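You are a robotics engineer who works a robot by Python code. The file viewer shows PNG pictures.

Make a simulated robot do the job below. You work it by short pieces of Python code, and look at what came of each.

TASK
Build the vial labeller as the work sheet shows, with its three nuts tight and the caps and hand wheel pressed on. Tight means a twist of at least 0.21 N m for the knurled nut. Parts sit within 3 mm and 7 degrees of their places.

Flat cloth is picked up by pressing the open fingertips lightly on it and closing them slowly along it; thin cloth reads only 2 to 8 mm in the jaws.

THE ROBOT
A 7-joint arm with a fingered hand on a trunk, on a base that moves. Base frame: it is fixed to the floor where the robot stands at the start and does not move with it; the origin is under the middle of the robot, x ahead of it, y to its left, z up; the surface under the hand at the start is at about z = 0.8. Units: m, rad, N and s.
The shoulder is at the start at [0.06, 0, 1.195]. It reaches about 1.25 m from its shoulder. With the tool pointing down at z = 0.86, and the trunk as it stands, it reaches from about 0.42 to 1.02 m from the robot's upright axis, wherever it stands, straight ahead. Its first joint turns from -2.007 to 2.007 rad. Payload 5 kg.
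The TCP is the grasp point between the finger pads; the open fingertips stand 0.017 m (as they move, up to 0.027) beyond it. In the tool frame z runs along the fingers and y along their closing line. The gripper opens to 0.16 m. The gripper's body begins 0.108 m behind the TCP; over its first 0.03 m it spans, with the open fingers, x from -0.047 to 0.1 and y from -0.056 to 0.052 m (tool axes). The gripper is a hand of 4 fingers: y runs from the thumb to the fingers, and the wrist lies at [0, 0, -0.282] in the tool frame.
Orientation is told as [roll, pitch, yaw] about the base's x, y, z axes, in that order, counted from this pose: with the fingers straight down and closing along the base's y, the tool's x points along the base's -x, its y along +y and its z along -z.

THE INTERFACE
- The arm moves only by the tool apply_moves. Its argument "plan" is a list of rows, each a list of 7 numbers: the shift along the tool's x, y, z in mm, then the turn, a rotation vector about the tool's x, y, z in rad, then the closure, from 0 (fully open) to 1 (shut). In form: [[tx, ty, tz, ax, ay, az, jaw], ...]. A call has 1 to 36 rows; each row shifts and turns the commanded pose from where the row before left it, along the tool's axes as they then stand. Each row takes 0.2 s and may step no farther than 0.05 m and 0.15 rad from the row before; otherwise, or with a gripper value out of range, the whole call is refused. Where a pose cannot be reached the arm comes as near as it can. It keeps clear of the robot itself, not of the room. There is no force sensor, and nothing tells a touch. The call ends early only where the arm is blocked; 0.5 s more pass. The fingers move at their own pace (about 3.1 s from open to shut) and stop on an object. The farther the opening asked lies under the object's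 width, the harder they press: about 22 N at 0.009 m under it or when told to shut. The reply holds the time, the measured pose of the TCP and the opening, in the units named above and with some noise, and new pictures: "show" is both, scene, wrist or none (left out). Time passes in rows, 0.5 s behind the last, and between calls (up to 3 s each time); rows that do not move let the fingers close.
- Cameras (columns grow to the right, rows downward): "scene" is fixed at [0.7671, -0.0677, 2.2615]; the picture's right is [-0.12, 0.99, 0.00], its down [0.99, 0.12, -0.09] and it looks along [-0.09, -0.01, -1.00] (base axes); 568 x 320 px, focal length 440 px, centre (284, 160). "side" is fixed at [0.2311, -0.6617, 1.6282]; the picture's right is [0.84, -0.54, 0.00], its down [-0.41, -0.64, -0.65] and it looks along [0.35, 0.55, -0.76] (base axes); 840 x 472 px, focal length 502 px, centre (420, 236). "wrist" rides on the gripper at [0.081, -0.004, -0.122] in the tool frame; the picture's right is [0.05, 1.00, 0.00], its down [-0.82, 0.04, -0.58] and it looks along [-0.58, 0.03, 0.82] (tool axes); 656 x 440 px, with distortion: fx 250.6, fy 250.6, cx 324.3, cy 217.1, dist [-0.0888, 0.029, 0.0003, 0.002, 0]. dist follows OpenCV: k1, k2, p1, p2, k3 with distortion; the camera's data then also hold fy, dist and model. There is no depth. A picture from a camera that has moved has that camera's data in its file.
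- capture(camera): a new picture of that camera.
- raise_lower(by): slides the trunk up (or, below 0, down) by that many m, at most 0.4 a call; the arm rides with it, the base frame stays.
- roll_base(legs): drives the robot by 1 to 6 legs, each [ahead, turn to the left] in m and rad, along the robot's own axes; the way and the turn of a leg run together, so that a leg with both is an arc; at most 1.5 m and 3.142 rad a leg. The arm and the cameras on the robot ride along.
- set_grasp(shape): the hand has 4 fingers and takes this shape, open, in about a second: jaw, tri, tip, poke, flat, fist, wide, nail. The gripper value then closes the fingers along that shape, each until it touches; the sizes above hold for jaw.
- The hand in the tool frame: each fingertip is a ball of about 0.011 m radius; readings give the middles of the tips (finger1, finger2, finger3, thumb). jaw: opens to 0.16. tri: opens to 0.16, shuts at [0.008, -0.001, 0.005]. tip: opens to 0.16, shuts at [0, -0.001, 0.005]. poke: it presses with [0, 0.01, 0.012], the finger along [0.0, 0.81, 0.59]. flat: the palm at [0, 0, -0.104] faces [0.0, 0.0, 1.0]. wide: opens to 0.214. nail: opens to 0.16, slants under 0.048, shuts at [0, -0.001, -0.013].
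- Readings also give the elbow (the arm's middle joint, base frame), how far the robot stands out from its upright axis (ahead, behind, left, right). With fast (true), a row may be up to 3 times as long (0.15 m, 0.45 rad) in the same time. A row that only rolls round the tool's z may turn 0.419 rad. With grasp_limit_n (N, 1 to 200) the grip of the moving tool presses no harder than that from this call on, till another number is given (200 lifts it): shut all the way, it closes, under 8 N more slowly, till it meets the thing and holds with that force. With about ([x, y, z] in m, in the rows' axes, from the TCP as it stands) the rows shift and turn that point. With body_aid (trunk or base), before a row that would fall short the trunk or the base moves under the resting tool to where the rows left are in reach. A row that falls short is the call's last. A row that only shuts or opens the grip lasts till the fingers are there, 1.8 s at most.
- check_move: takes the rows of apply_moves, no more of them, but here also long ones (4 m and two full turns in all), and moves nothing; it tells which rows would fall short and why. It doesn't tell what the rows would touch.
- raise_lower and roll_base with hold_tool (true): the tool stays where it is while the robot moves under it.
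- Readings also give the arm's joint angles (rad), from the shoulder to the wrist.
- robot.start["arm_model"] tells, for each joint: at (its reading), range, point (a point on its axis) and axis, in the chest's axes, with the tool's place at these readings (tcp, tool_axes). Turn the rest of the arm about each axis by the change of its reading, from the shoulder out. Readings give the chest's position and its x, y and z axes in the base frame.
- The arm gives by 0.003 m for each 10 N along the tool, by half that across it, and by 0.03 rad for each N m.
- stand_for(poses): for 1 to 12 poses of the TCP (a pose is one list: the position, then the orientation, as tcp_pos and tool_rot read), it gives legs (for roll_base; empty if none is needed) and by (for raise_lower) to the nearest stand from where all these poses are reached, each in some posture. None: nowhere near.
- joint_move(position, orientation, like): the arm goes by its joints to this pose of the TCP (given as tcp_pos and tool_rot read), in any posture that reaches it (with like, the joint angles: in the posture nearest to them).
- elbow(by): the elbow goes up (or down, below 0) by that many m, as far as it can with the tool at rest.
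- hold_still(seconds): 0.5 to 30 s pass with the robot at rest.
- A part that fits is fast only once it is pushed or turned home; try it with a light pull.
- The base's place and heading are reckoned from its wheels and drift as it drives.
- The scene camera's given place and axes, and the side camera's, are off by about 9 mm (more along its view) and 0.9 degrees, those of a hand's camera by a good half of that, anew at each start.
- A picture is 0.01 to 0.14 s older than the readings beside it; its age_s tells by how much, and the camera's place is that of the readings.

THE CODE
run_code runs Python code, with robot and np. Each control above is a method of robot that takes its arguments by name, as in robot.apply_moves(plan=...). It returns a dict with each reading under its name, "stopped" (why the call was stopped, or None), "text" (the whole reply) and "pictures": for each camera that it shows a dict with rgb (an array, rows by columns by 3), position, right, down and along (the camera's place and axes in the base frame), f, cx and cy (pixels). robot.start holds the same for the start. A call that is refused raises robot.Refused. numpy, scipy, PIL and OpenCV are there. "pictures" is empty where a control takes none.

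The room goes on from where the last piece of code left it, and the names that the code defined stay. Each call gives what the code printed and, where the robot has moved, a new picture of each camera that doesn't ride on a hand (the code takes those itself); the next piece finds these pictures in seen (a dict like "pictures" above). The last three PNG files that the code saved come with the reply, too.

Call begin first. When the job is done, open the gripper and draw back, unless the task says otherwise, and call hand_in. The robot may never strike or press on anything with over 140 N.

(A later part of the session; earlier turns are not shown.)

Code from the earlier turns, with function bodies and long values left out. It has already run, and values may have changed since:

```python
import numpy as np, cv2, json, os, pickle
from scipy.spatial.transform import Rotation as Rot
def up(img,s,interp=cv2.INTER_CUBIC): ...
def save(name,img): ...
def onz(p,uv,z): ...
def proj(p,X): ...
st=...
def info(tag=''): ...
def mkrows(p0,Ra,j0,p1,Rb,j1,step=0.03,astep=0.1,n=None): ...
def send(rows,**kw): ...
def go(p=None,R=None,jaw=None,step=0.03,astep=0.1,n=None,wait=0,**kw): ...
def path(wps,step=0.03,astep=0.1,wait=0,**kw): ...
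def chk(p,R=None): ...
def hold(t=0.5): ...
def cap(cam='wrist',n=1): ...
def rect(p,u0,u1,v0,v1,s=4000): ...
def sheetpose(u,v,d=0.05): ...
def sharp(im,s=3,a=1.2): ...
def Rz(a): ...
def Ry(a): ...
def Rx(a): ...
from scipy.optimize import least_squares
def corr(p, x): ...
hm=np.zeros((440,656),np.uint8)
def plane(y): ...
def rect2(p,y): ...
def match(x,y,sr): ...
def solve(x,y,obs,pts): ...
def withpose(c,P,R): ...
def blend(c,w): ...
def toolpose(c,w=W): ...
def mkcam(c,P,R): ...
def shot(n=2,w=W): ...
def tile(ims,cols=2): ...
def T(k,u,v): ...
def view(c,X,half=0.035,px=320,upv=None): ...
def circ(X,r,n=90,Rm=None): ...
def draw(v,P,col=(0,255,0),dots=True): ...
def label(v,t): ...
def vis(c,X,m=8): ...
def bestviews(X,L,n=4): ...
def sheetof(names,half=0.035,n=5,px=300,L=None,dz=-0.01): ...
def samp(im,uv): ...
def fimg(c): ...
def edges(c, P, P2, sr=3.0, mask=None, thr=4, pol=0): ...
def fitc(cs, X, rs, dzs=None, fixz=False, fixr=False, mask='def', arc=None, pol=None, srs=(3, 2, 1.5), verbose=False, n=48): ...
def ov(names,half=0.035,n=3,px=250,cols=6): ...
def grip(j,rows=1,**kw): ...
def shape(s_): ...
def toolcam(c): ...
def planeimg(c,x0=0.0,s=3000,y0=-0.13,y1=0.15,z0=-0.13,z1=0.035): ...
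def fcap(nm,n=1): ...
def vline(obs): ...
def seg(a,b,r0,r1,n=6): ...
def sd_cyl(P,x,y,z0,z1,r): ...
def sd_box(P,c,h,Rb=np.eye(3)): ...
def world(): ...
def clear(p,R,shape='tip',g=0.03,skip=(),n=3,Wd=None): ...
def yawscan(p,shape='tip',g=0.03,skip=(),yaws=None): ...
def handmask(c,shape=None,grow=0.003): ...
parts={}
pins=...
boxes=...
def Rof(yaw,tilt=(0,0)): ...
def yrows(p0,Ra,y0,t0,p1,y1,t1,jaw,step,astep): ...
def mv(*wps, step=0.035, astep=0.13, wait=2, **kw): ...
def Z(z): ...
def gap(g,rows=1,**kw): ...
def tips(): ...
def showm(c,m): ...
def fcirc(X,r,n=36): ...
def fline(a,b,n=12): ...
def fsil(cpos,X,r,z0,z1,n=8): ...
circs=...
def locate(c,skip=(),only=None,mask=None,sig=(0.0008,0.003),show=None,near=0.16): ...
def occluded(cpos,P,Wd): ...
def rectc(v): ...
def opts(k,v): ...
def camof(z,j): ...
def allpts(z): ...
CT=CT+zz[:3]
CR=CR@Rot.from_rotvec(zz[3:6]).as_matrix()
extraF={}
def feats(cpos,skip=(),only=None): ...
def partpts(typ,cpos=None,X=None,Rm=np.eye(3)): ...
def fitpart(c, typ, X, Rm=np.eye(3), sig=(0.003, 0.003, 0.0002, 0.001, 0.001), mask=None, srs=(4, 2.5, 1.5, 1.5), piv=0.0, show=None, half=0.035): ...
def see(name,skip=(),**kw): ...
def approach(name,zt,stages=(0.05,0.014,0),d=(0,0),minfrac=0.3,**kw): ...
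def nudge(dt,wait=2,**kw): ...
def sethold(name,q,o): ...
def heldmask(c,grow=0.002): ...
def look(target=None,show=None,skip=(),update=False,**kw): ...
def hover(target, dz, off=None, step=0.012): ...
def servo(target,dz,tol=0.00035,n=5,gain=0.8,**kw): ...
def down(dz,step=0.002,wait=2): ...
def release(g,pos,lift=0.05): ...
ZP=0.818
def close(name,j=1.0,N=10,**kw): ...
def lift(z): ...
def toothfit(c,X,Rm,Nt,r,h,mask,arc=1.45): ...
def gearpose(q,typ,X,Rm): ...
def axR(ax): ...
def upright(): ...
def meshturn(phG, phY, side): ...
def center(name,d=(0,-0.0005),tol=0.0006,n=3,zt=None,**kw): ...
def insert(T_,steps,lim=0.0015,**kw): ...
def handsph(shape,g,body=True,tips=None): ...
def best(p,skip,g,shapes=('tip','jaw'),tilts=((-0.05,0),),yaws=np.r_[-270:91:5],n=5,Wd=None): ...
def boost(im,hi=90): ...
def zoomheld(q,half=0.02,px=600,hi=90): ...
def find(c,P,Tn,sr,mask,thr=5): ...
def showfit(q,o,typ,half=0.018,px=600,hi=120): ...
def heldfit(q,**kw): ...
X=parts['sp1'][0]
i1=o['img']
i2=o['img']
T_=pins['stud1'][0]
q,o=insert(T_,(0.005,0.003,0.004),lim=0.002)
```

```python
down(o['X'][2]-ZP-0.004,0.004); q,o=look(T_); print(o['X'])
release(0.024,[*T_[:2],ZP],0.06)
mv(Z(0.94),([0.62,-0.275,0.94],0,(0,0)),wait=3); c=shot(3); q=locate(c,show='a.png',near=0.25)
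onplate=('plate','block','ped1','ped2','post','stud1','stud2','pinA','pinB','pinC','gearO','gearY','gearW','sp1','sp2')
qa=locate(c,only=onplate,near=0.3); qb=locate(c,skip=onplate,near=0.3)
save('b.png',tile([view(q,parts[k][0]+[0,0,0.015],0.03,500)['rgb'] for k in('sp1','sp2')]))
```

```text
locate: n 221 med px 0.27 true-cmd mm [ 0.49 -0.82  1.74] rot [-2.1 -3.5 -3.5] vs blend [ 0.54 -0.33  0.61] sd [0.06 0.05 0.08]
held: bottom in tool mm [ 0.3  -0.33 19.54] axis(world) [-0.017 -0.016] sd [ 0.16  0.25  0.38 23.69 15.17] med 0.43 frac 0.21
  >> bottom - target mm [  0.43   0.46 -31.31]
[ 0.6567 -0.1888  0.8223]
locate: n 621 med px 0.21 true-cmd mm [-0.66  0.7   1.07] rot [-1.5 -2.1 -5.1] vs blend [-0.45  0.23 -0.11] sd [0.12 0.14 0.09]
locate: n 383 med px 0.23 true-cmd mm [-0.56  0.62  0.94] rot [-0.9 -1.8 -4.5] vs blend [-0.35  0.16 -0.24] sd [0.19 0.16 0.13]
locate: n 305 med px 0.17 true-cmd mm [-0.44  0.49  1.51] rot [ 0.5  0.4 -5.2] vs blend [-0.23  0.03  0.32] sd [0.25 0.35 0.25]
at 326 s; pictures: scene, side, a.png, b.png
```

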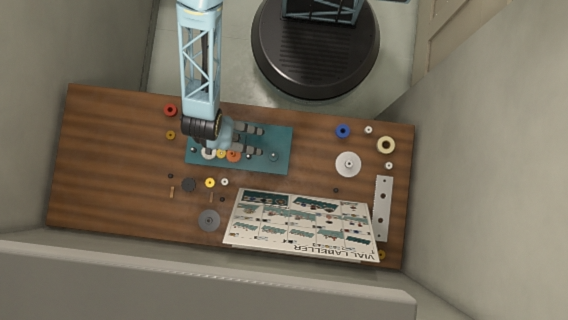

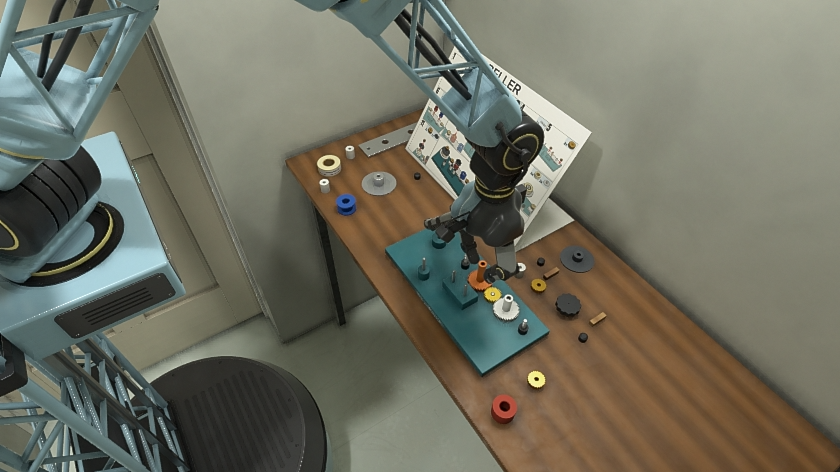

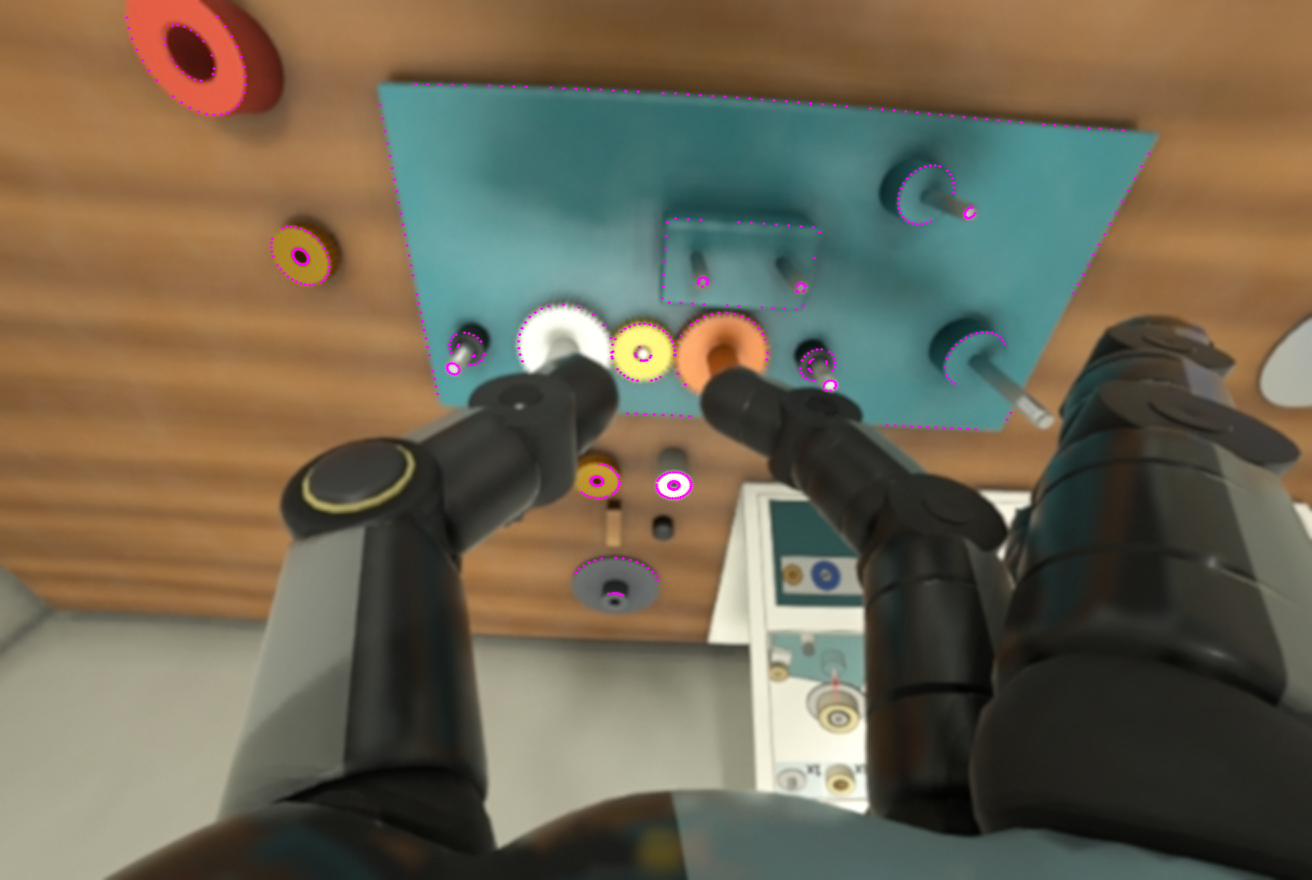

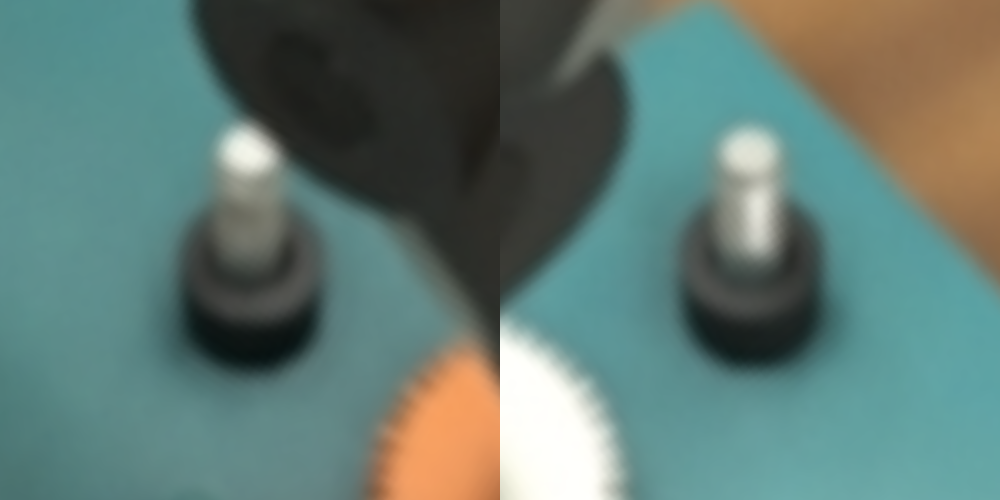

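```python
W_=[s_ for s_ in st.shots if s_['cam']=='wrist' and 'P' in s_ and s_['cmd'][0][1]>0.15 and s_['cmd'][0][2]<0.93]
print([(c['id'],np.round(c['cmd'][0],3).tolist()) for c in W_])
def brpts(v,dims=None):
    L_,w_,r1,r2=dims
    cc=np.array([[-L_,w_,0],[L_,w_,0],[L_,-w_,0],[-L_,-w_,0]])
    Ls=[fline(cc[i],cc[(i+1)%4],12 if i%2 else 50) for i in range(4)]+[fcirc([x,0,0],r,20 if r<0.006 else 32) for x,r in((-.09,r1),(-.04,r2),(.04,r2),(.09,r1))]
    return np.vstack([l[0] for l in Ls]),np.vstack([l[1] for l in Ls])
use=[c for c in W_ if c['id'] in(27,28,30) or c['id']>60][::1]
sav=dict(parts); parts['sp1']=(np.array([0.6256,0.2289,0.8]),'sp'); parts['sp2']=(np.array([0.727,0.1888,0.8]),'sp')
Q=[]
import io,contextlib
for c in use:
    m=hm if c['id']<40 else handmask(c)
    with contextlib.redirect_stdout(io.StringIO()): Q.append((locate(c,mask=m,skip=('sp1','sp2') if c['id']>40 else ()),m))
parts.clear(); parts.update(sav)
z=np.array([0.7705,0.262,0.807,0.0,0.1055,0.0268,0.0043,0.0086])
for sr in(3,2,1.5):
    P,Tn=brpts(None,z[4:]); Pw=z[:3]+P@Rz(z[3]).T; E=[]
    for q_,m in Q:
        e,n,ok=find(q_,Pw,Tn@Rz(z[3]).T,sr,m); ok&=~occluded(q_['position'],Pw,{'s':world()['sheet']}); E.append((e,n,ok))
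    def res(z):
        P,_=brpts(None,z[4:]); Pw=z[:3]+P@Rz(z[3]).T
        return np.concatenate([((proj(q_,Pw)-e)*n).sum(1)[ok] for (q_,m),(e,n,ok) in zip(Q,E)])
    s_=least_squares(res,z,loss='soft_l1',f_scale=0.3,x_scale=1e-3); z=s_.x
print(np.round(z*1e3,2),np.median(np.abs(s_.fun)),len(s_.fun)); BR=z.copy()
boxes['bridge']=(np.r_[BR[:2],0.8035],np.array([BR[4],BR[5],0.0035]),Rz(BR[3]))
for x in(0.77,0.76,0.75,0.74,0.73): print(x,clear([x,BR[1],0.8185],Rof(0,(0.02,0)),'jaw',0.064,('bridge','table'),4))
qq=[q_ for q_,m in Q if abs(q_['cmd'][0][0]-0.727)<0.01][0]
print('sheet corner',onz(Q[[c['id'] for c in use].index(28)][0],(1000-656,659-440),0.801))
```

```text
[(27, [0.56, 0.17, 0.91]), (28, [0.68, 0.19, 0.91]), (30, [0.64, 0.2, 0.92]), (99, [0.727, 0.189, 0.864]), (100, [0.726, 0.189, 0.834]), (101, [0.726, 0.189, 0.818]), (102, [0.726, 0.189, 0.818]), (103, [0.726, 0.189, 0.817]), (104, [0.726, 0.189, 0.87]), (117, [0.626, 0.228, 0.864]), (118, [0.624, 0.229, 0.835]), (119, [0.623, 0.229, 0.819]), (120, [0.623, 0.229, 0.819]), (121, [0.624, 0.229, 0.818]), (122, [0.625, 0.229, 0.817]), (123, [0.625, 0.229, 0.818]), (124, [0.625, 0.229, 0.87])]
[770.78 262.12 807.21  -0.98 106.4   27.31   4.63   8.92] 0.1656741415881853 2075
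0.77 [(-10.8, 'sheet'), (1.7, 'foot'), (11.7, 'wallL'), (87.8, 'rol2.0')]
0.76 [(-5.2, 'sheet'), (1.7, 'foot'), (11.7, 'wallL'), (77.8, 'rol2.0')]
0.75 [(1.7, 'sheet'), (3.4, 'foot'), (11.7, 'wallL'), (67.8, 'rol2.0')]
0.74 [(9.8, 'foot'), (9.9, 'sheet'), (11.7, 'wallL'), (57.8, 'rol2.0')]
0.73 [(11.7, 'wallL'), (18.3, 'foot'), (18.4, 'sheet'), (47.8, 'rol2.0')]
sheet corner [0.7659 0.2141 0.801 ]
at 326 s; pictures: none, as the robot has not moved
```

```python
boxes['sheet']=(boxes['sheet'][0]+[0,0.001,0],np.array([0.15,0.213,0.004]),boxes['sheet'][2]); boxes['foot']=(np.array([0.856,0.002,0.802]),np.array([0.099,0.212,0.002]))
BD=BR[4:].copy(); BT=0.0072
def bridgefeat(X,Rm):
    P,Tn=brpts(None,BD); return X+P@Rm.T,Tn@Rm.T
extraF['bridge']=bridgefeat(BR[:3],Rz(BR[3]))
shape('jaw'); gap(0.066,2); print(tips())
mv(Z(0.97),([0.66,0.2,0.97],0,(0.02,0)),([0.70,0.258,0.92],),([0.74,BR[1],0.875],),step=0.03,wait=3); print(st.r['elbow'],st.r['joint angles'])
c=shot(); q=locate(c,show='a.png'); off=q['P']-st.p
mv((np.array([0.74,BR[1],0.835])-off,None,None,0.01),wait=3); c=shot(); q=locate(c,show='b.png'); print(q['P'],st.r['elbow'])
```

```text
[[29.9, 42.9, 5.8], [-0.7, 42.7, 6.5], [-29.3, 43.0, 6.2], [-0.1, -45.8, 4.5]]
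[0.4733, 0.0559, 1.4742] [-0.101, 0.904, 0.4, 1.595, -0.494, 0.75, -0.829]
locate: n 240 med px 0.13 true-cmd mm [2.28 0.85 0.97] rot [ 2.5  1.  -8.5] vs blend [1.03 0.15 0.42] sd [0.14 0.19 0.18]
locate: n 233 med px 0.13 true-cmd mm [1.68 0.37 1.18] rot [ 3.3  1.1 -9.5] vs blend [-0.26  0.41  0.63] sd [0.07 0.09 0.14]
[0.7394 0.2616 0.8352] [0.4853, 0.063, 1.4467]
at 336 s; pictures: scene, side, a.png, b.png
```

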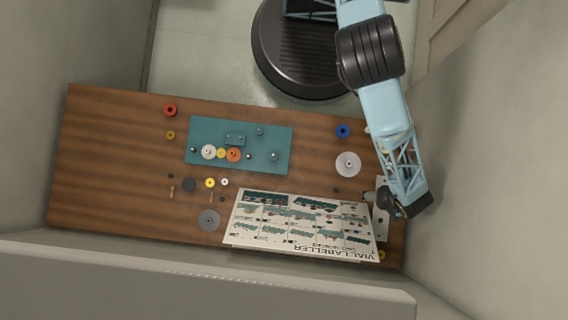

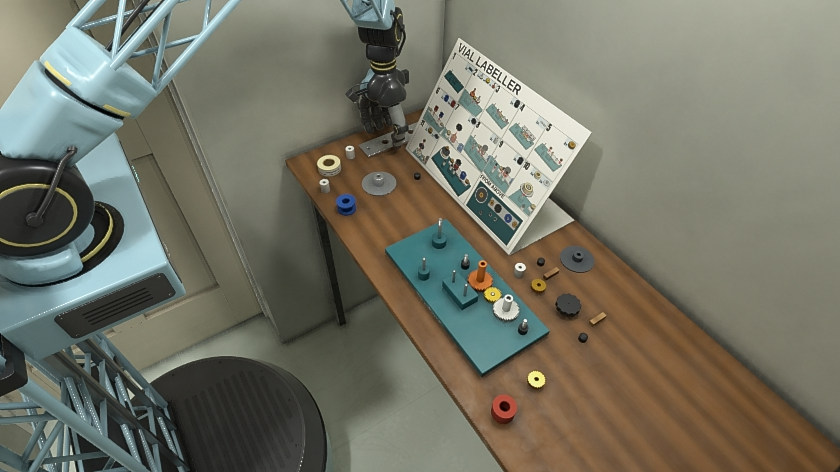

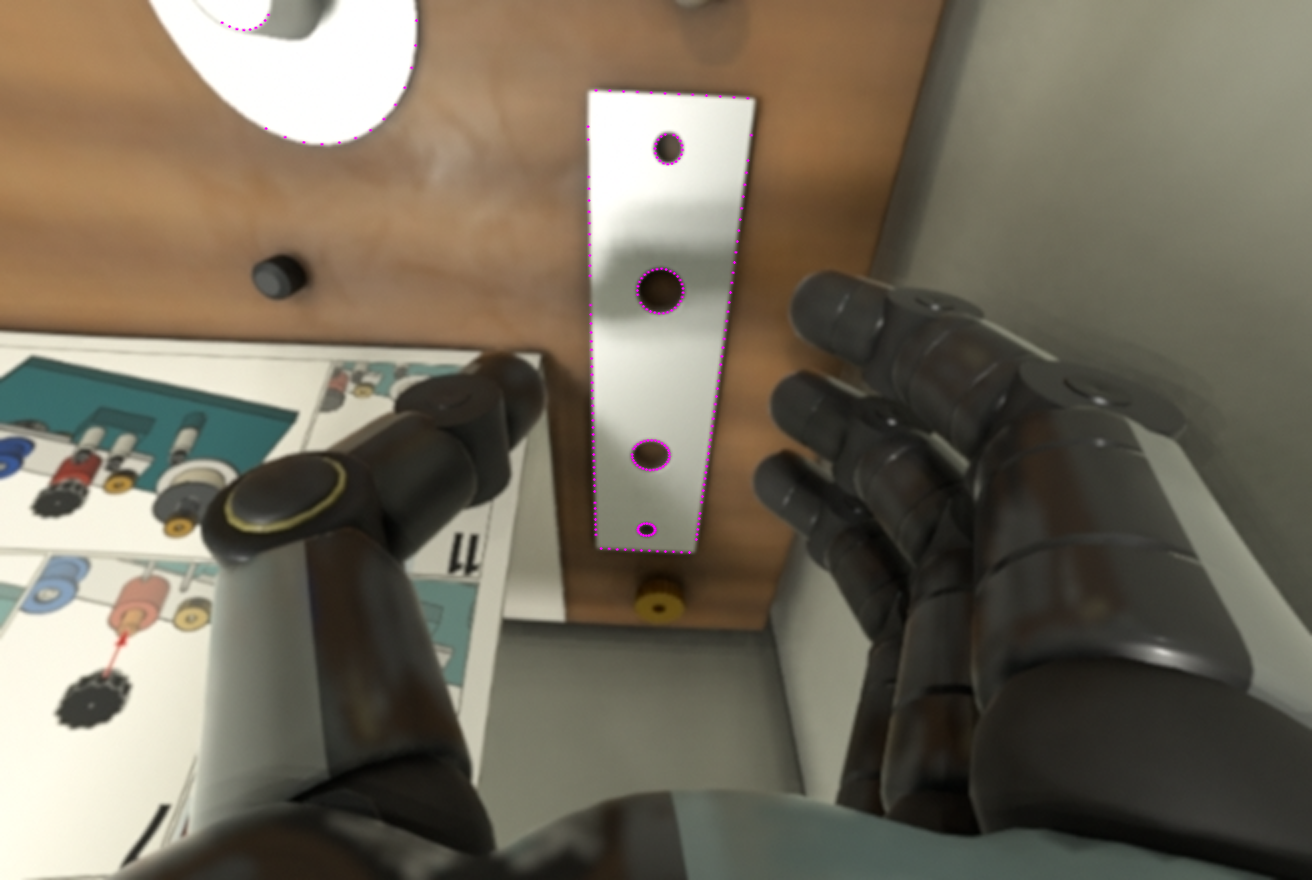

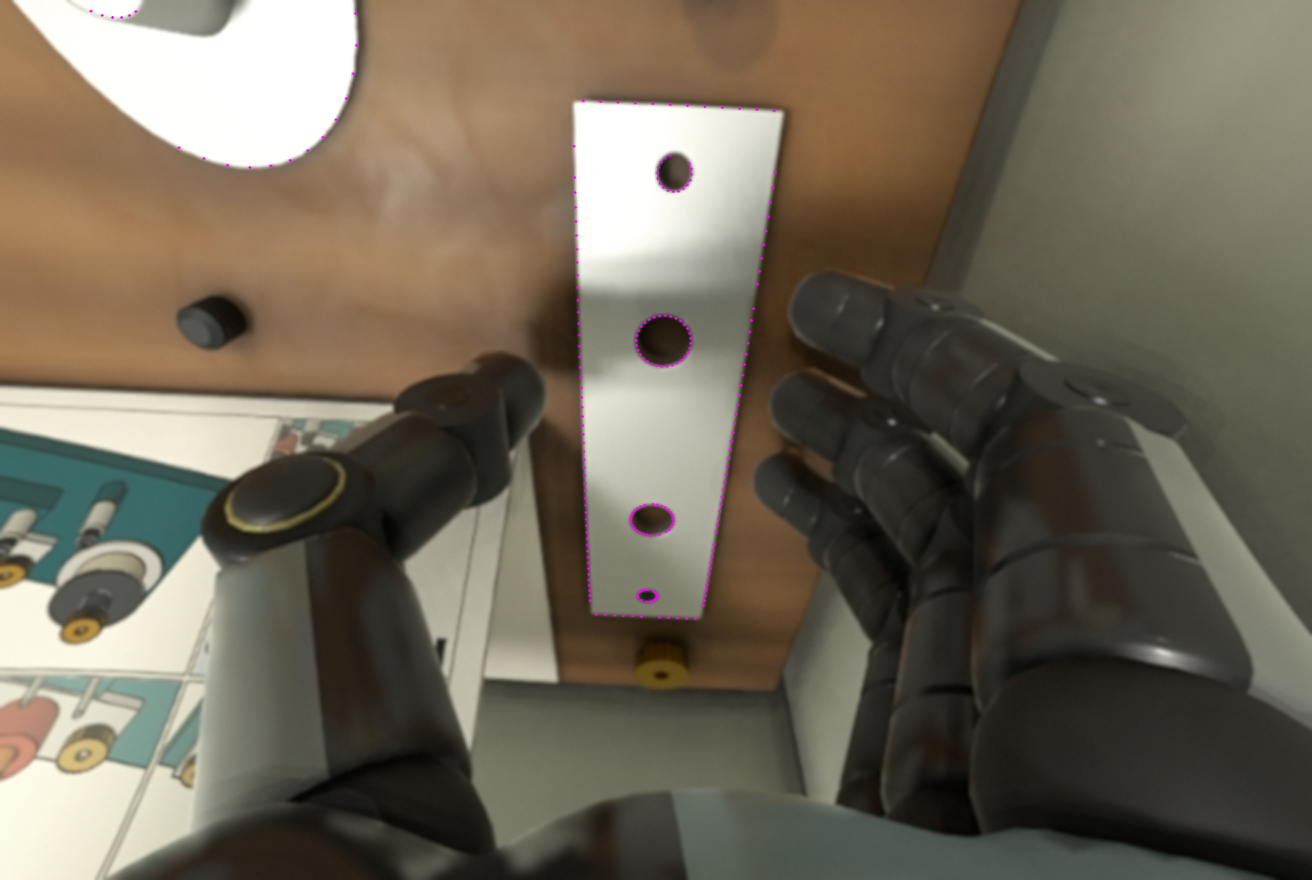

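```python
def fitbridge(c,X,Rm,sig=(0.003,0.003,0.0003,0.002,0.002,0.03),mask=None,srs=(5,3,1.5,1.5),Wd=None,show=None):
    m=handmask(c,grow=0.002) if mask is None else mask; P,Tn=brpts(None,BD); sg=np.array(sig); z=np.zeros(6)
    T_=lambda z:(X+z[:3],Rot.from_rotvec(z[3:]).as_matrix()@Rm)
    for sr in srs:
        X2,R2=T_(z); e,n,ok=find(c,X2+P@R2.T,Tn@R2.T,sr,m)
        if Wd: ok&=~occluded(c['position'],X2+P@R2.T,Wd)
        def res(z):
            X2,R2=T_(z); r=((proj(c,X2+P[ok]@R2.T)-e[ok])*n[ok]).sum(1); r=np.sign(r)*np.sqrt(2*0.09*(np.sqrt(1+r*r/0.09)-1))
            return np.r_[r/0.6,z/sg]
        s_=least_squares(res,z,x_scale=1e-3); z=s_.x
    X2,R2=T_(z); rr=np.abs(((proj(c,X2+P[ok]@R2.T)-e[ok])*n[ok]).sum(1))
    o=dict(X=X2,R=R2,tX=c['R'].T@(X2-c['P']),tR=c['R'].T@R2,sd=np.sqrt(np.diag(np.linalg.inv(s_.jac.T@s_.jac))))
    print('bridge top centre',X2,'rpy mrad',np.round(Rot.from_matrix(R2).as_euler('xyz')*1e3,1),'in tool',np.round(o['tX']*1e3,2),'med %.2f n %d'%(np.median(rr),ok.sum()),'sd',np.round(o['sd']*1e3,2))
    im=up(c['rgb'],2)
    for a in proj(c,X2+P[ok]@R2.T): cv2.circle(im,(int((a[0]*2+.5)*16),int((a[1]*2+.5)*16)),12,(255,0,255),-1,cv2.LINE_AA,4)
    o['img']=im
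    if show: save(show,im)
    return o
off=q['P']-st.p
mv((np.array([0.74,BR[1],0.8178])-off,np.degrees(0.008),None,0.005),wait=3); c=shot(); q=locate(c); print(q['P'],tips())
extraF.pop('bridge')
grip(1.0,3,grasp_limit_n=8); print(st.r['finger_gap'],tips()); c=shot(); q=locate(c); print(q['P'])
ob=fitbridge(q,BR[:3],Rz(BR[3]),show='a.png')
```

```text
locate: n 218 med px 0.16 true-cmd mm [1.44 0.52 2.59] rot [ 6.4  1.1 -8.4] vs blend [0.58 0.64 1.3 ] sd [0.07 0.06 0.14]
[0.7398 0.2623 0.8192] [[29.9, 42.9, 5.8], [-0.7, 42.7, 6.5], [-29.3, 43.0, 6.2], [-0.1, -45.8, 4.5]]
0.0458 [[30.4, 33.8, 5.7], [0.3, 33.8, 7.4], [-30.5, 34.2, 7.6], [0.0, -35.5, 4.2]]
locate: n 12 med px 0.10 true-cmd mm [1.19 0.9  1.91] rot [ 2.6 -2.7 -5. ] vs blend [-0.06 -0.13  0.04] sd [0.34 0.51 0.66]
[0.7395 0.2626 0.8185]
bridge top centre [0.7705 0.2619 0.8067] rpy mrad [-0.1 -2.3  3.8] in tool [-30.95  -0.67  11.97] med 0.14 n 189 sd [0.07 0.05 0.12 1.96 1.26 0.74]
at 340 s; pictures: scene, side, a.png
```

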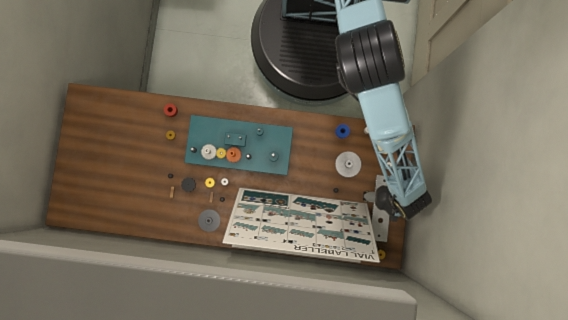

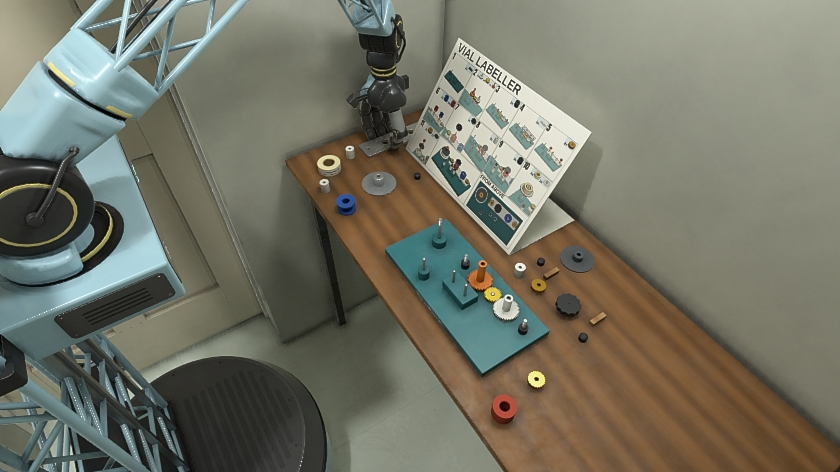

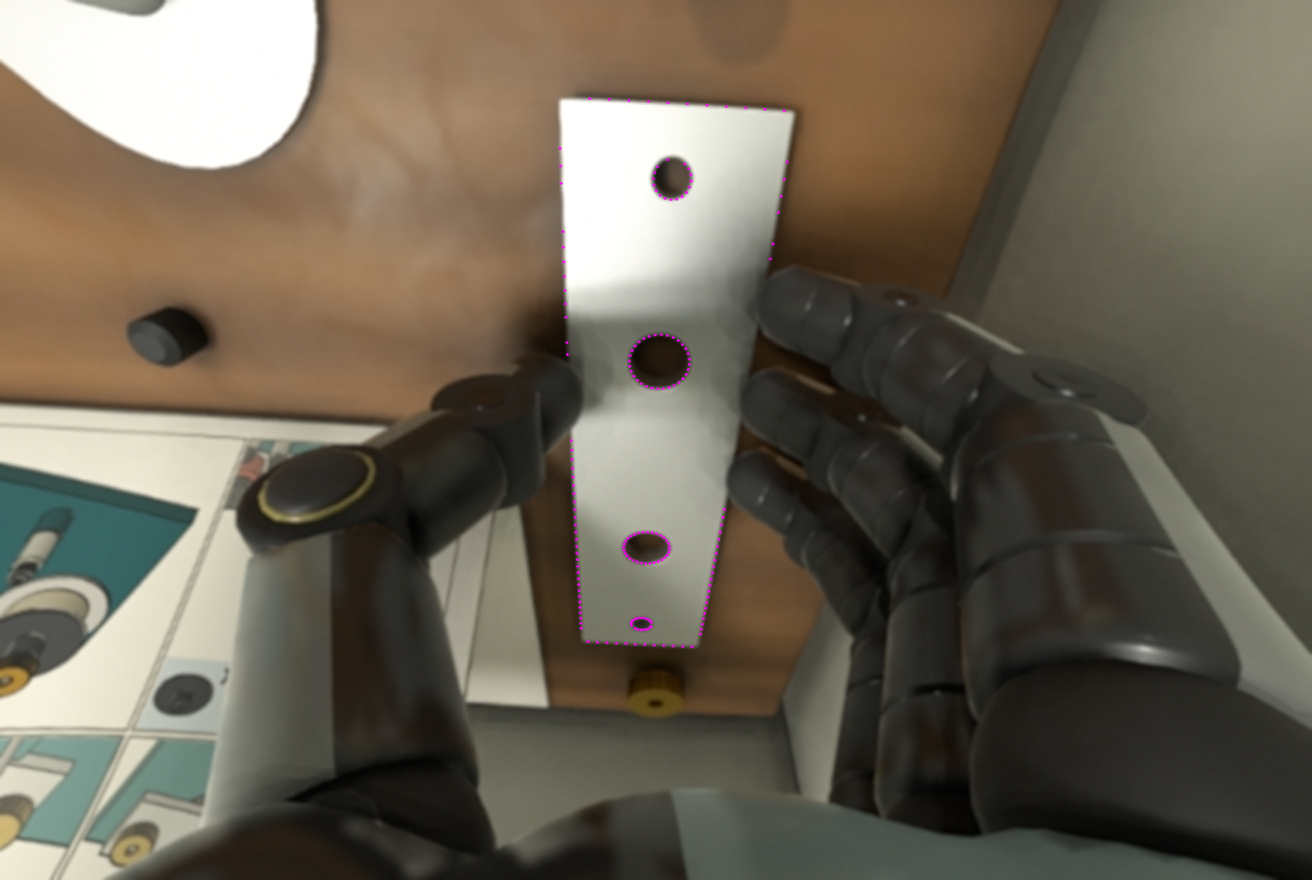

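```python
def brlook(ob,**kw):
    c=shot(); m=handmask(c); qq=toolcam(c); P=np.array([[a*(BD[0]+.003),b*(BD[1]+.003),z_] for a in(-1,1) for b in(-1,1) for z_ in(0.002,-0.009)])
    P=np.vstack([P[i]+(P[j]-P[i])*t for i in range(8) for j in range(i) for t in np.linspace(0,1,12)])@ob['tR'].T+ob['tX']; Yc=(P-CT)@CR; P=P[(Yc[:,2]>0.02)&(np.hypot(Yc[:,0],Yc[:,1])<1.8*Yc[:,2])]
    cv2.fillConvexPoly(m,cv2.convexHull(proj(qq,P).astype(np.int32)),255)
    q=locate(c,mask=m,near=0.25,show=kw.pop('lshow',None)); kw.setdefault('sig',(0.002,0.002,0.004,0.04,0.04,0.02))
    o=fitbridge(q,q['P']+q['R']@ob['tX'],q['R']@ob['tR'],**kw); print('   tcp',q['P'],'gap',st.r['finger_gap']); return q,o
boxes.pop('bridge')
mv((Z(0.822),None,None,0.002),wait=3); q,ob1=brlook(ob,show='a.png'); print(tips())
```

```text
locate: n 69 med px 0.14 true-cmd mm [1.72 0.6  2.91] rot [ 5.5 -7.2 -6.6] vs blend [0.43 0.76 0.88] sd [0.18 0.29 0.36]
bridge top centre [0.7708 0.2607 0.8078] rpy mrad [-2.6 -9.7  9. ] in tool [-30.68  -1.43  17.31] med 0.13 n 177 sd [0.07 0.06 0.15 9.54 1.71 0.7 ]
   tcp [0.74   0.2623 0.8249] gap 0.0324
[[29.9, 26.7, 5.8], [0.0, 27.6, 5.8], [-30.3, 26.4, 5.5], [0.1, -26.1, 2.7]]
at 341 s; pictures: scene, side, a.png
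```

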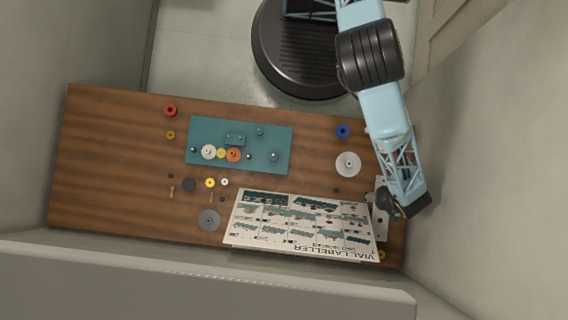

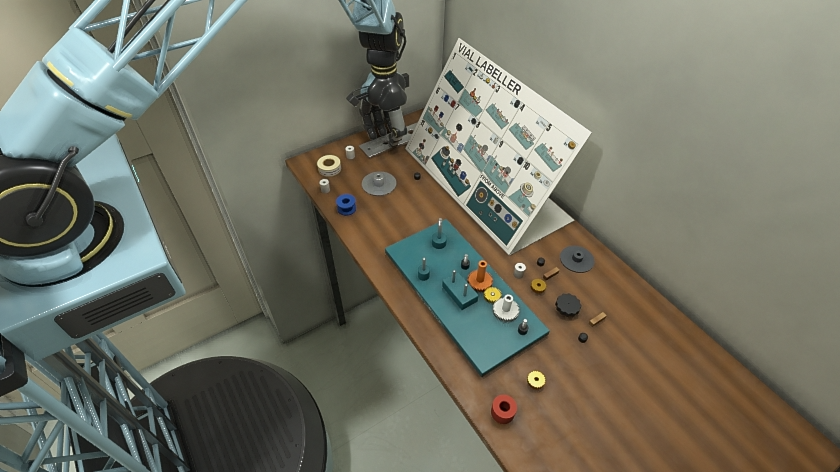

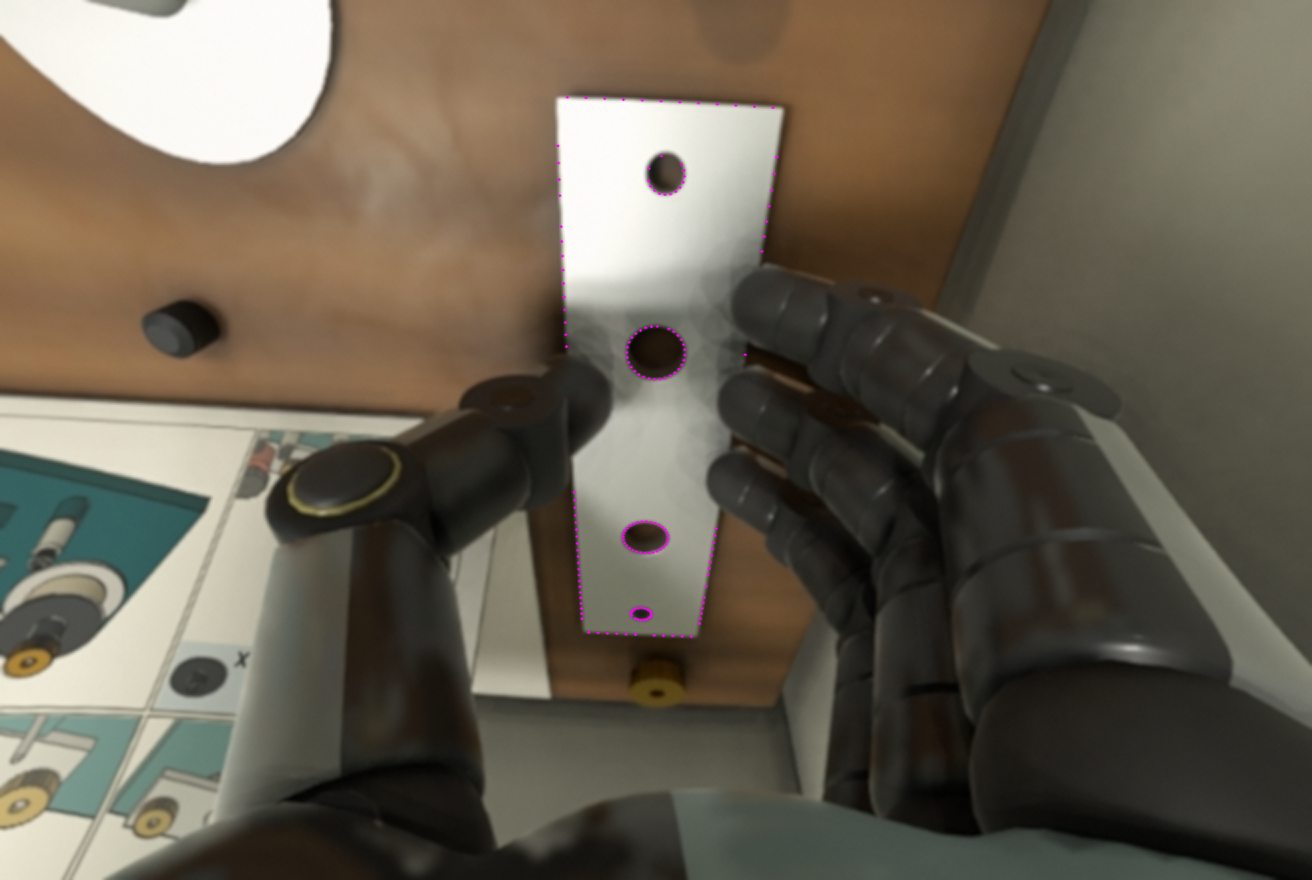

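```python
mv((Z(0.835),None,None,0.004),wait=1); gap(0.05)
mv(([0.72,0.26,0.88],None,(0,0),0.015),wait=3); c=shot(); q=locate(c,near=0.25)
ob=fitbridge(q,np.array([0.7708,0.2612,0.8072]),Rz(0.005)); BX=ob['X'].copy(); BYAW=Rot.from_matrix(ob['R']).as_euler('xyz')[2]
def setbridge(X,yaw,zc=0.8036):
    boxes['bridge']=(np.r_[X[:2],zc],np.array([BD[0],BD[1],0.0036]),Rz(yaw)); extraF['bridge']=bridgefeat(np.r_[X[:2],zc+0.0036],Rz(yaw))
setbridge(BX,BYAW)
best(parts['roll'][0]+[0,0,0.0205],('roll','table'),0.068,tilts=((-0.02,0),),yaws=np.r_[-200:100:5])
Wd=world(); Wd.pop('roll.0')
best(parts['rol2'][0]+[0,0,0.024],('rol2','table'),0.032,Wd=Wd,yaws=np.r_[-200:100:5])
```

```text
locate: n 180 med px 0.24 true-cmd mm [ 1.43 -0.21  1.39] rot [ 2.1 -9.7 -7.8] vs blend [0.69 0.25 0.91] sd [0.12 0.17 0.21]
bridge top centre [0.771  0.2595 0.8079] rpy mrad [-0.1 -5.3  4.8] in tool [-48.82  -0.44  74.  ] med 0.15 n 216 sd [0.11 0.05 0.19 1.99 1.59 0.89]
tip [(70, (-0.02, 0), [(13.6, 'rol2.0'), (16.3, 'wallL')]), (75, (-0.02, 0), [(9.3, 'rol2.0'), (25.9, 'wallL')]), (65, (-0.02, 0), [(7.3, 'wallL'), (18.1, 'rol2.0')]), (-145, (-0.02, 0), [(5.9, 'reel.0'), (9.8, 'reel.1')]), (80, (-0.02, 0), [(5.1, 'rol2.0'), (30.1, 'wallL')])]
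jaw [(55, (-0.02, 0), [(25.2, 'wallL'), (25.8, 'rol1.0')]), (60, (-0.02, 0), [(22.6, 'rol2.0'), (24.2, 'rol1.0')]), (50, (-0.02, 0), [(22.5, 'wallL'), (27.6, 'rol1.0')]), (45, (-0.02, 0), [(20.3, 'wallL'), (29.8, 'rol1.0')]), (40, (-0.02, 0), [(18.6, 'wallL'), (31.4, 'rol2.0')])]
tip [(-145, (-0.05, 0), [(2.4, 'wallL'), (9.2, 'reel.0')]), (-150, (-0.05, 0), [(1.7, 'wallL'), (5.4, 'reel.1')]), (70, (-0.05, 0), [(1.3, 'wallL'), (1.7, 'bridge')]), (75, (-0.05, 0), [(1.3, 'bridge'), (10.8, 'wallL')]), (80, (-0.05, 0), [(1.0, 'bridge'), (16.4, 'wallL')])]
jaw [(45, (-0.05, 0), [(5.1, 'bridge'), (10.3, 'wallL')]), (50, (-0.05, 0), [(5.0, 'bridge'), (12.0, 'wallL')]), (40, (-0.05, 0), [(4.4, 'bridge'), (9.0, 'wallL')]), (35, (-0.05, 0), [(3.9, 'bridge'), (8.2, 'wallL')]), (55, (-0.05, 0), [(3.9, 'bridge'), (14.2, 'wallL')])]
at 346 s; pictures: scene, side
```

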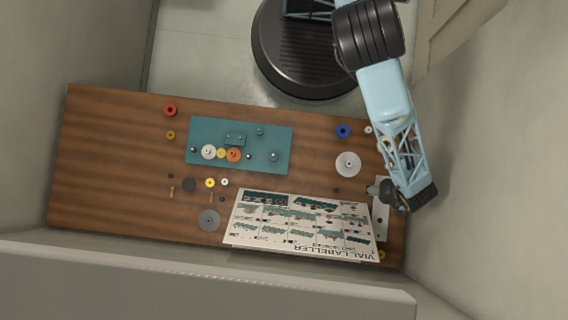

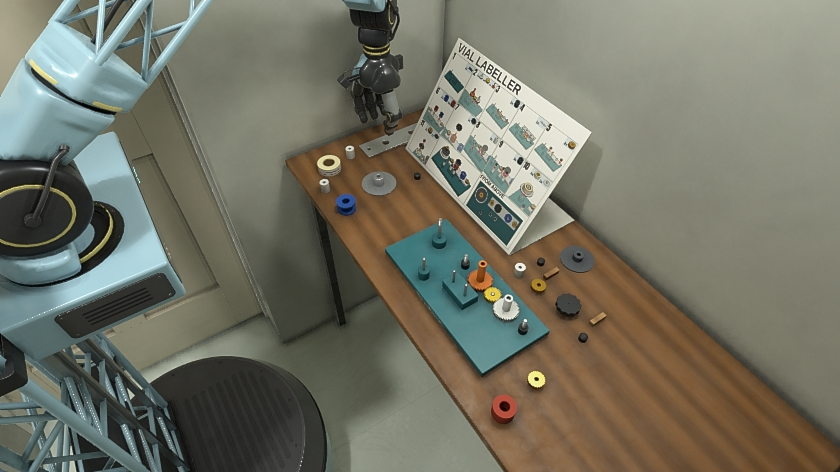

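```python
X=parts['roll'][0]; gap(0.072)
mv(([0.66,0.22,0.92],),([X[0],X[1],0.90],55,(-0.02,0))); print(st.r['elbow'],st.r['joint angles'])
q,o=approach('roll',0.8205,stages=(0.04,0))
q,o=center('roll',zt=0.8205,n=2,tol=0.001)
q,o=close('roll',N=6); i1=o['img']
q,o=lift(0.87); save('c.png',tile([i1,o['img']],2))
```

```text
[0.42, 0.0047, 1.5457] [0.056, 0.728, 0.634, 2.066, -0.75, 0.597, -1.421]
locate: n 209 med px 0.21 true-cmd mm [0.99 1.22 0.6 ] rot [-4.  -0.2 -5.2] vs blend [-0.05  0.41  0.41] sd [0.12 0.09 0.22]
roll seen at [0.5636 0.2521 0.8001] moved mm [0.15 0.22] med 0.14 n 75/115 frac 0.60
  part in tool frame mm [ 1.12 -0.96 60.98]
locate: n 203 med px 0.22 true-cmd mm [1.85 1.61 0.88] rot [-3.   0.6 -4.2] vs blend [0.84 0.81 0.27] sd [0.06 0.05 0.17]
roll seen at [0.5635 0.2522 0.8002] moved mm [0.08 0.33] med 0.28 n 83/116 frac 0.60
  part in tool frame mm [ 0.71  0.22 20.6 ]
locate: n 204 med px 0.23 true-cmd mm [1.85 1.6  0.89] rot [-3.   0.7 -4.2] vs blend [0.84 0.8  0.28] sd [0.06 0.05 0.17]
roll seen at [0.5635 0.2522 0.8002] moved mm [-0.02  0.01] med 0.24 n 82/116 frac 0.61
  part off the pinch (tool mm) [0.75 1.04 0.31] tcp z 0.8208
gap 0.0425 [[30.1, 22.5, 6.6], [-1.1, 37.6, 7.2], [-30.1, 22.9, 5.7], [-0.6, -38.8, 4.8]]
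locate: n 194 med px 0.25 true-cmd mm [1.89 1.54 1.07] rot [-2.7  0.7 -4.1] vs blend [0.87 0.79 0.37] sd [0.07 0.05 0.18]
roll seen at [0.5641 0.2519 0.7999] moved mm [ 0.56 -0.24] med 0.43 n 64/116 frac 0.35
  part in tool [ 0.55 -0.32 21.06]
gap 0.0412 [[30.2, 20.7, 6.2], [0.6, 37.1, 5.2], [-30.2, 18.8, 6.0], [-0.8, -37.7, 4.5]]
locate: n 151 med px 0.22 true-cmd mm [1.97 0.94 1.03] rot [-3.7 -1.5 -4.1] vs blend [0.53 0.68 0.48] sd [0.16 0.13 0.3 ]
held: bottom in tool mm [ 0.74 -0.55 21.08] axis(world) [-0.     0.009] sd [ 0.13  0.15  0.31  8.49 11.01] med 0.40 frac 0.36
at 357 s; pictures: scene, side, a.png, b.png, c.png
```

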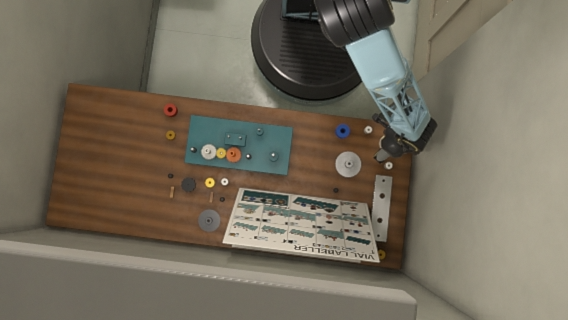

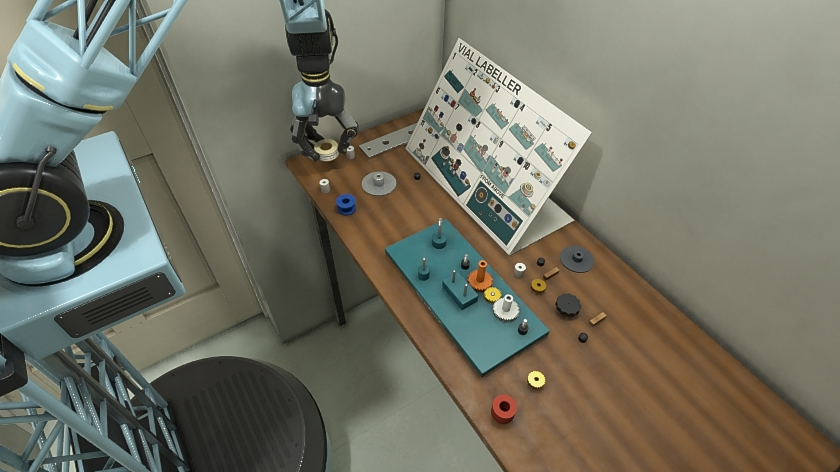

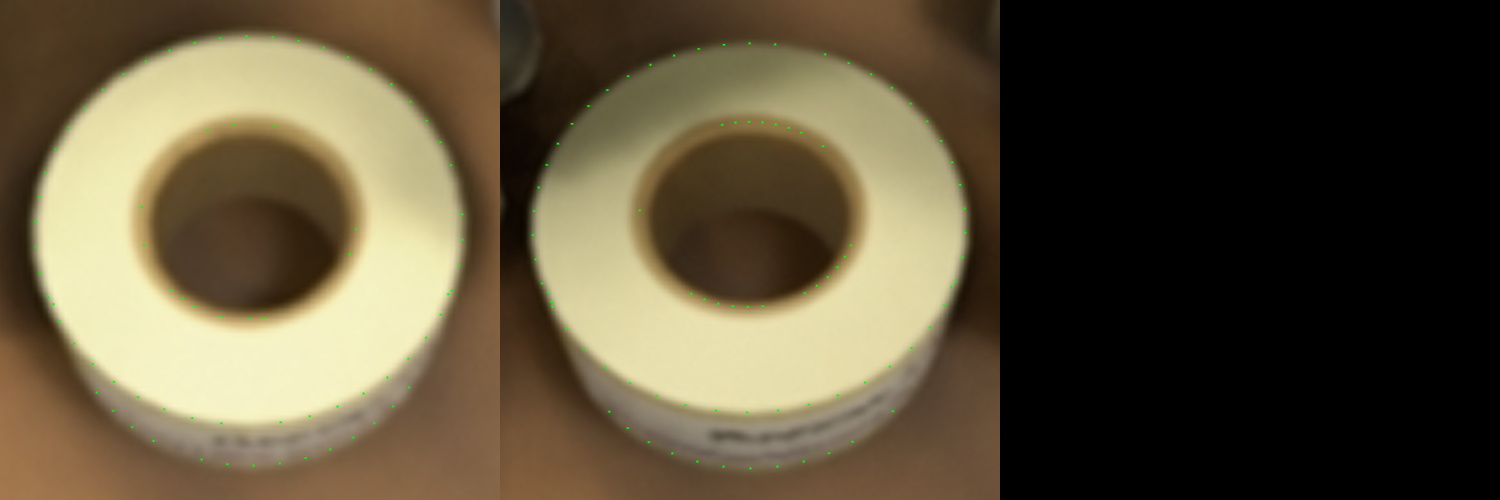

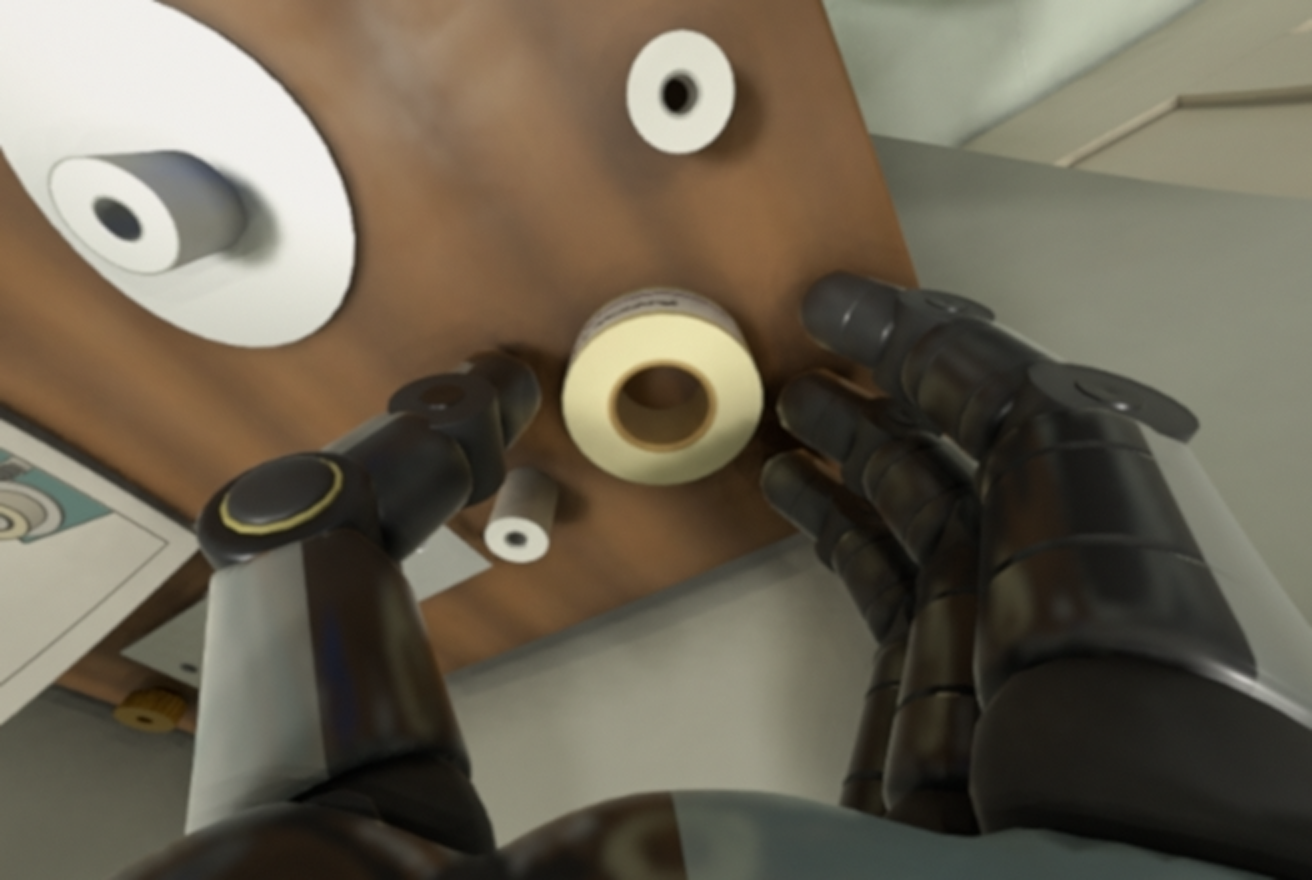

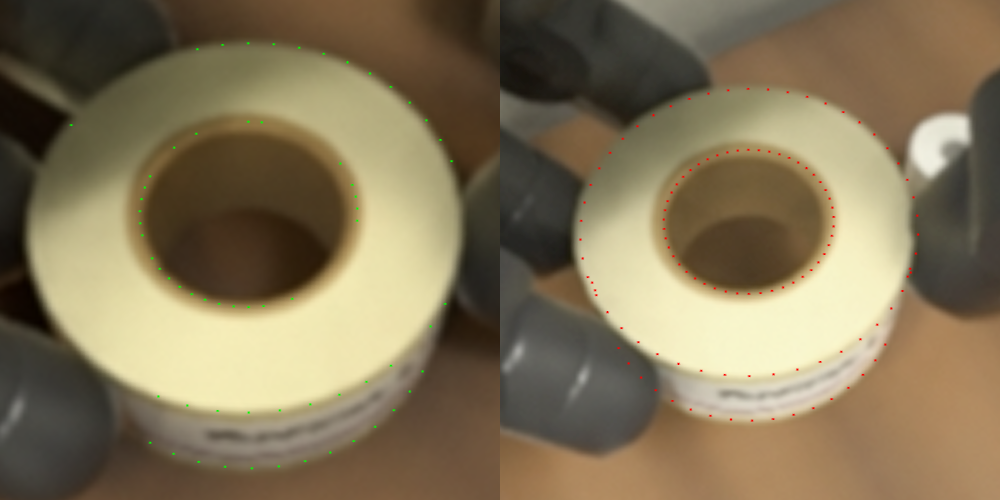

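```python
circs['roll']=[(.0283,.0214),(.0153,.0214),(.013,.0214)]
def setdown(xy,g,zs=0.8,lift=0.06):
    T_=np.r_[xy,zs]; hover(T_,0.012,step=0.02); c=shot(); off=c['P']-st.p
    hover(T_,-0.0002,off*[0,0,1],step=0.004); c=shot(); X=c['P']+c['R']@st.hX; print('set at',X)
    nm=st.held; release(g,np.r_[X[:2],zs],lift); q,o=see(nm); parts[nm]=(np.r_[o['X'][:2],zs],parts[nm][1]); return q,o
mv(([0.58,0.2,0.96],),([0.62,-0.2,0.97],0),([0.78,-0.62,0.92],-30),step=0.035); print(st.r['elbow'],st.r['joint angles'])
q,o=setdown([0.78,-0.62],0.072); save('a.png',q['rgb'])
```

```text
[0.4128, -0.347, 1.2796] [0.805, 1.323, 0.351, 0.529, -0.332, 1.319, -1.676]
set at [ 0.7782 -0.6211  0.8007]
Traceback (most recent call last):
  File "code69", line 8, in <module>
    q,o=setdown([0.78,-0.62],0.072); save('a.png',q['rgb'])
        ~~~~~~~^^^^^^^^^^^^^^^^^^^^
  File "code69", line 6, in setdown
    nm=st.held; release(g,np.r_[X[:2],zs],lift); q,o=see(nm); parts[nm]=(np.r_[o['X'][:2],zs],parts[nm][1]); return q,o
                                                     ~~~^^^^
  File "code31", line 39, in see
    c=shot(); q=locate(c,skip=(name,)+tuple(skip)); pos,typ=parts[name]
                ~~~~~~^^^^^^^^^^^^^^^^^^^^^^^^^^^^
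  File "code25", line 53, in locate
    P=np.vstack([l[1] for l in L]); Tn=np.vstack([l[2] for l in L]); nm=np.concatenate([[l[0]]*len(l[1]) for l in L])
ValueError: need at least one array to concatenate
at 370 s; pictures: scene, side
```

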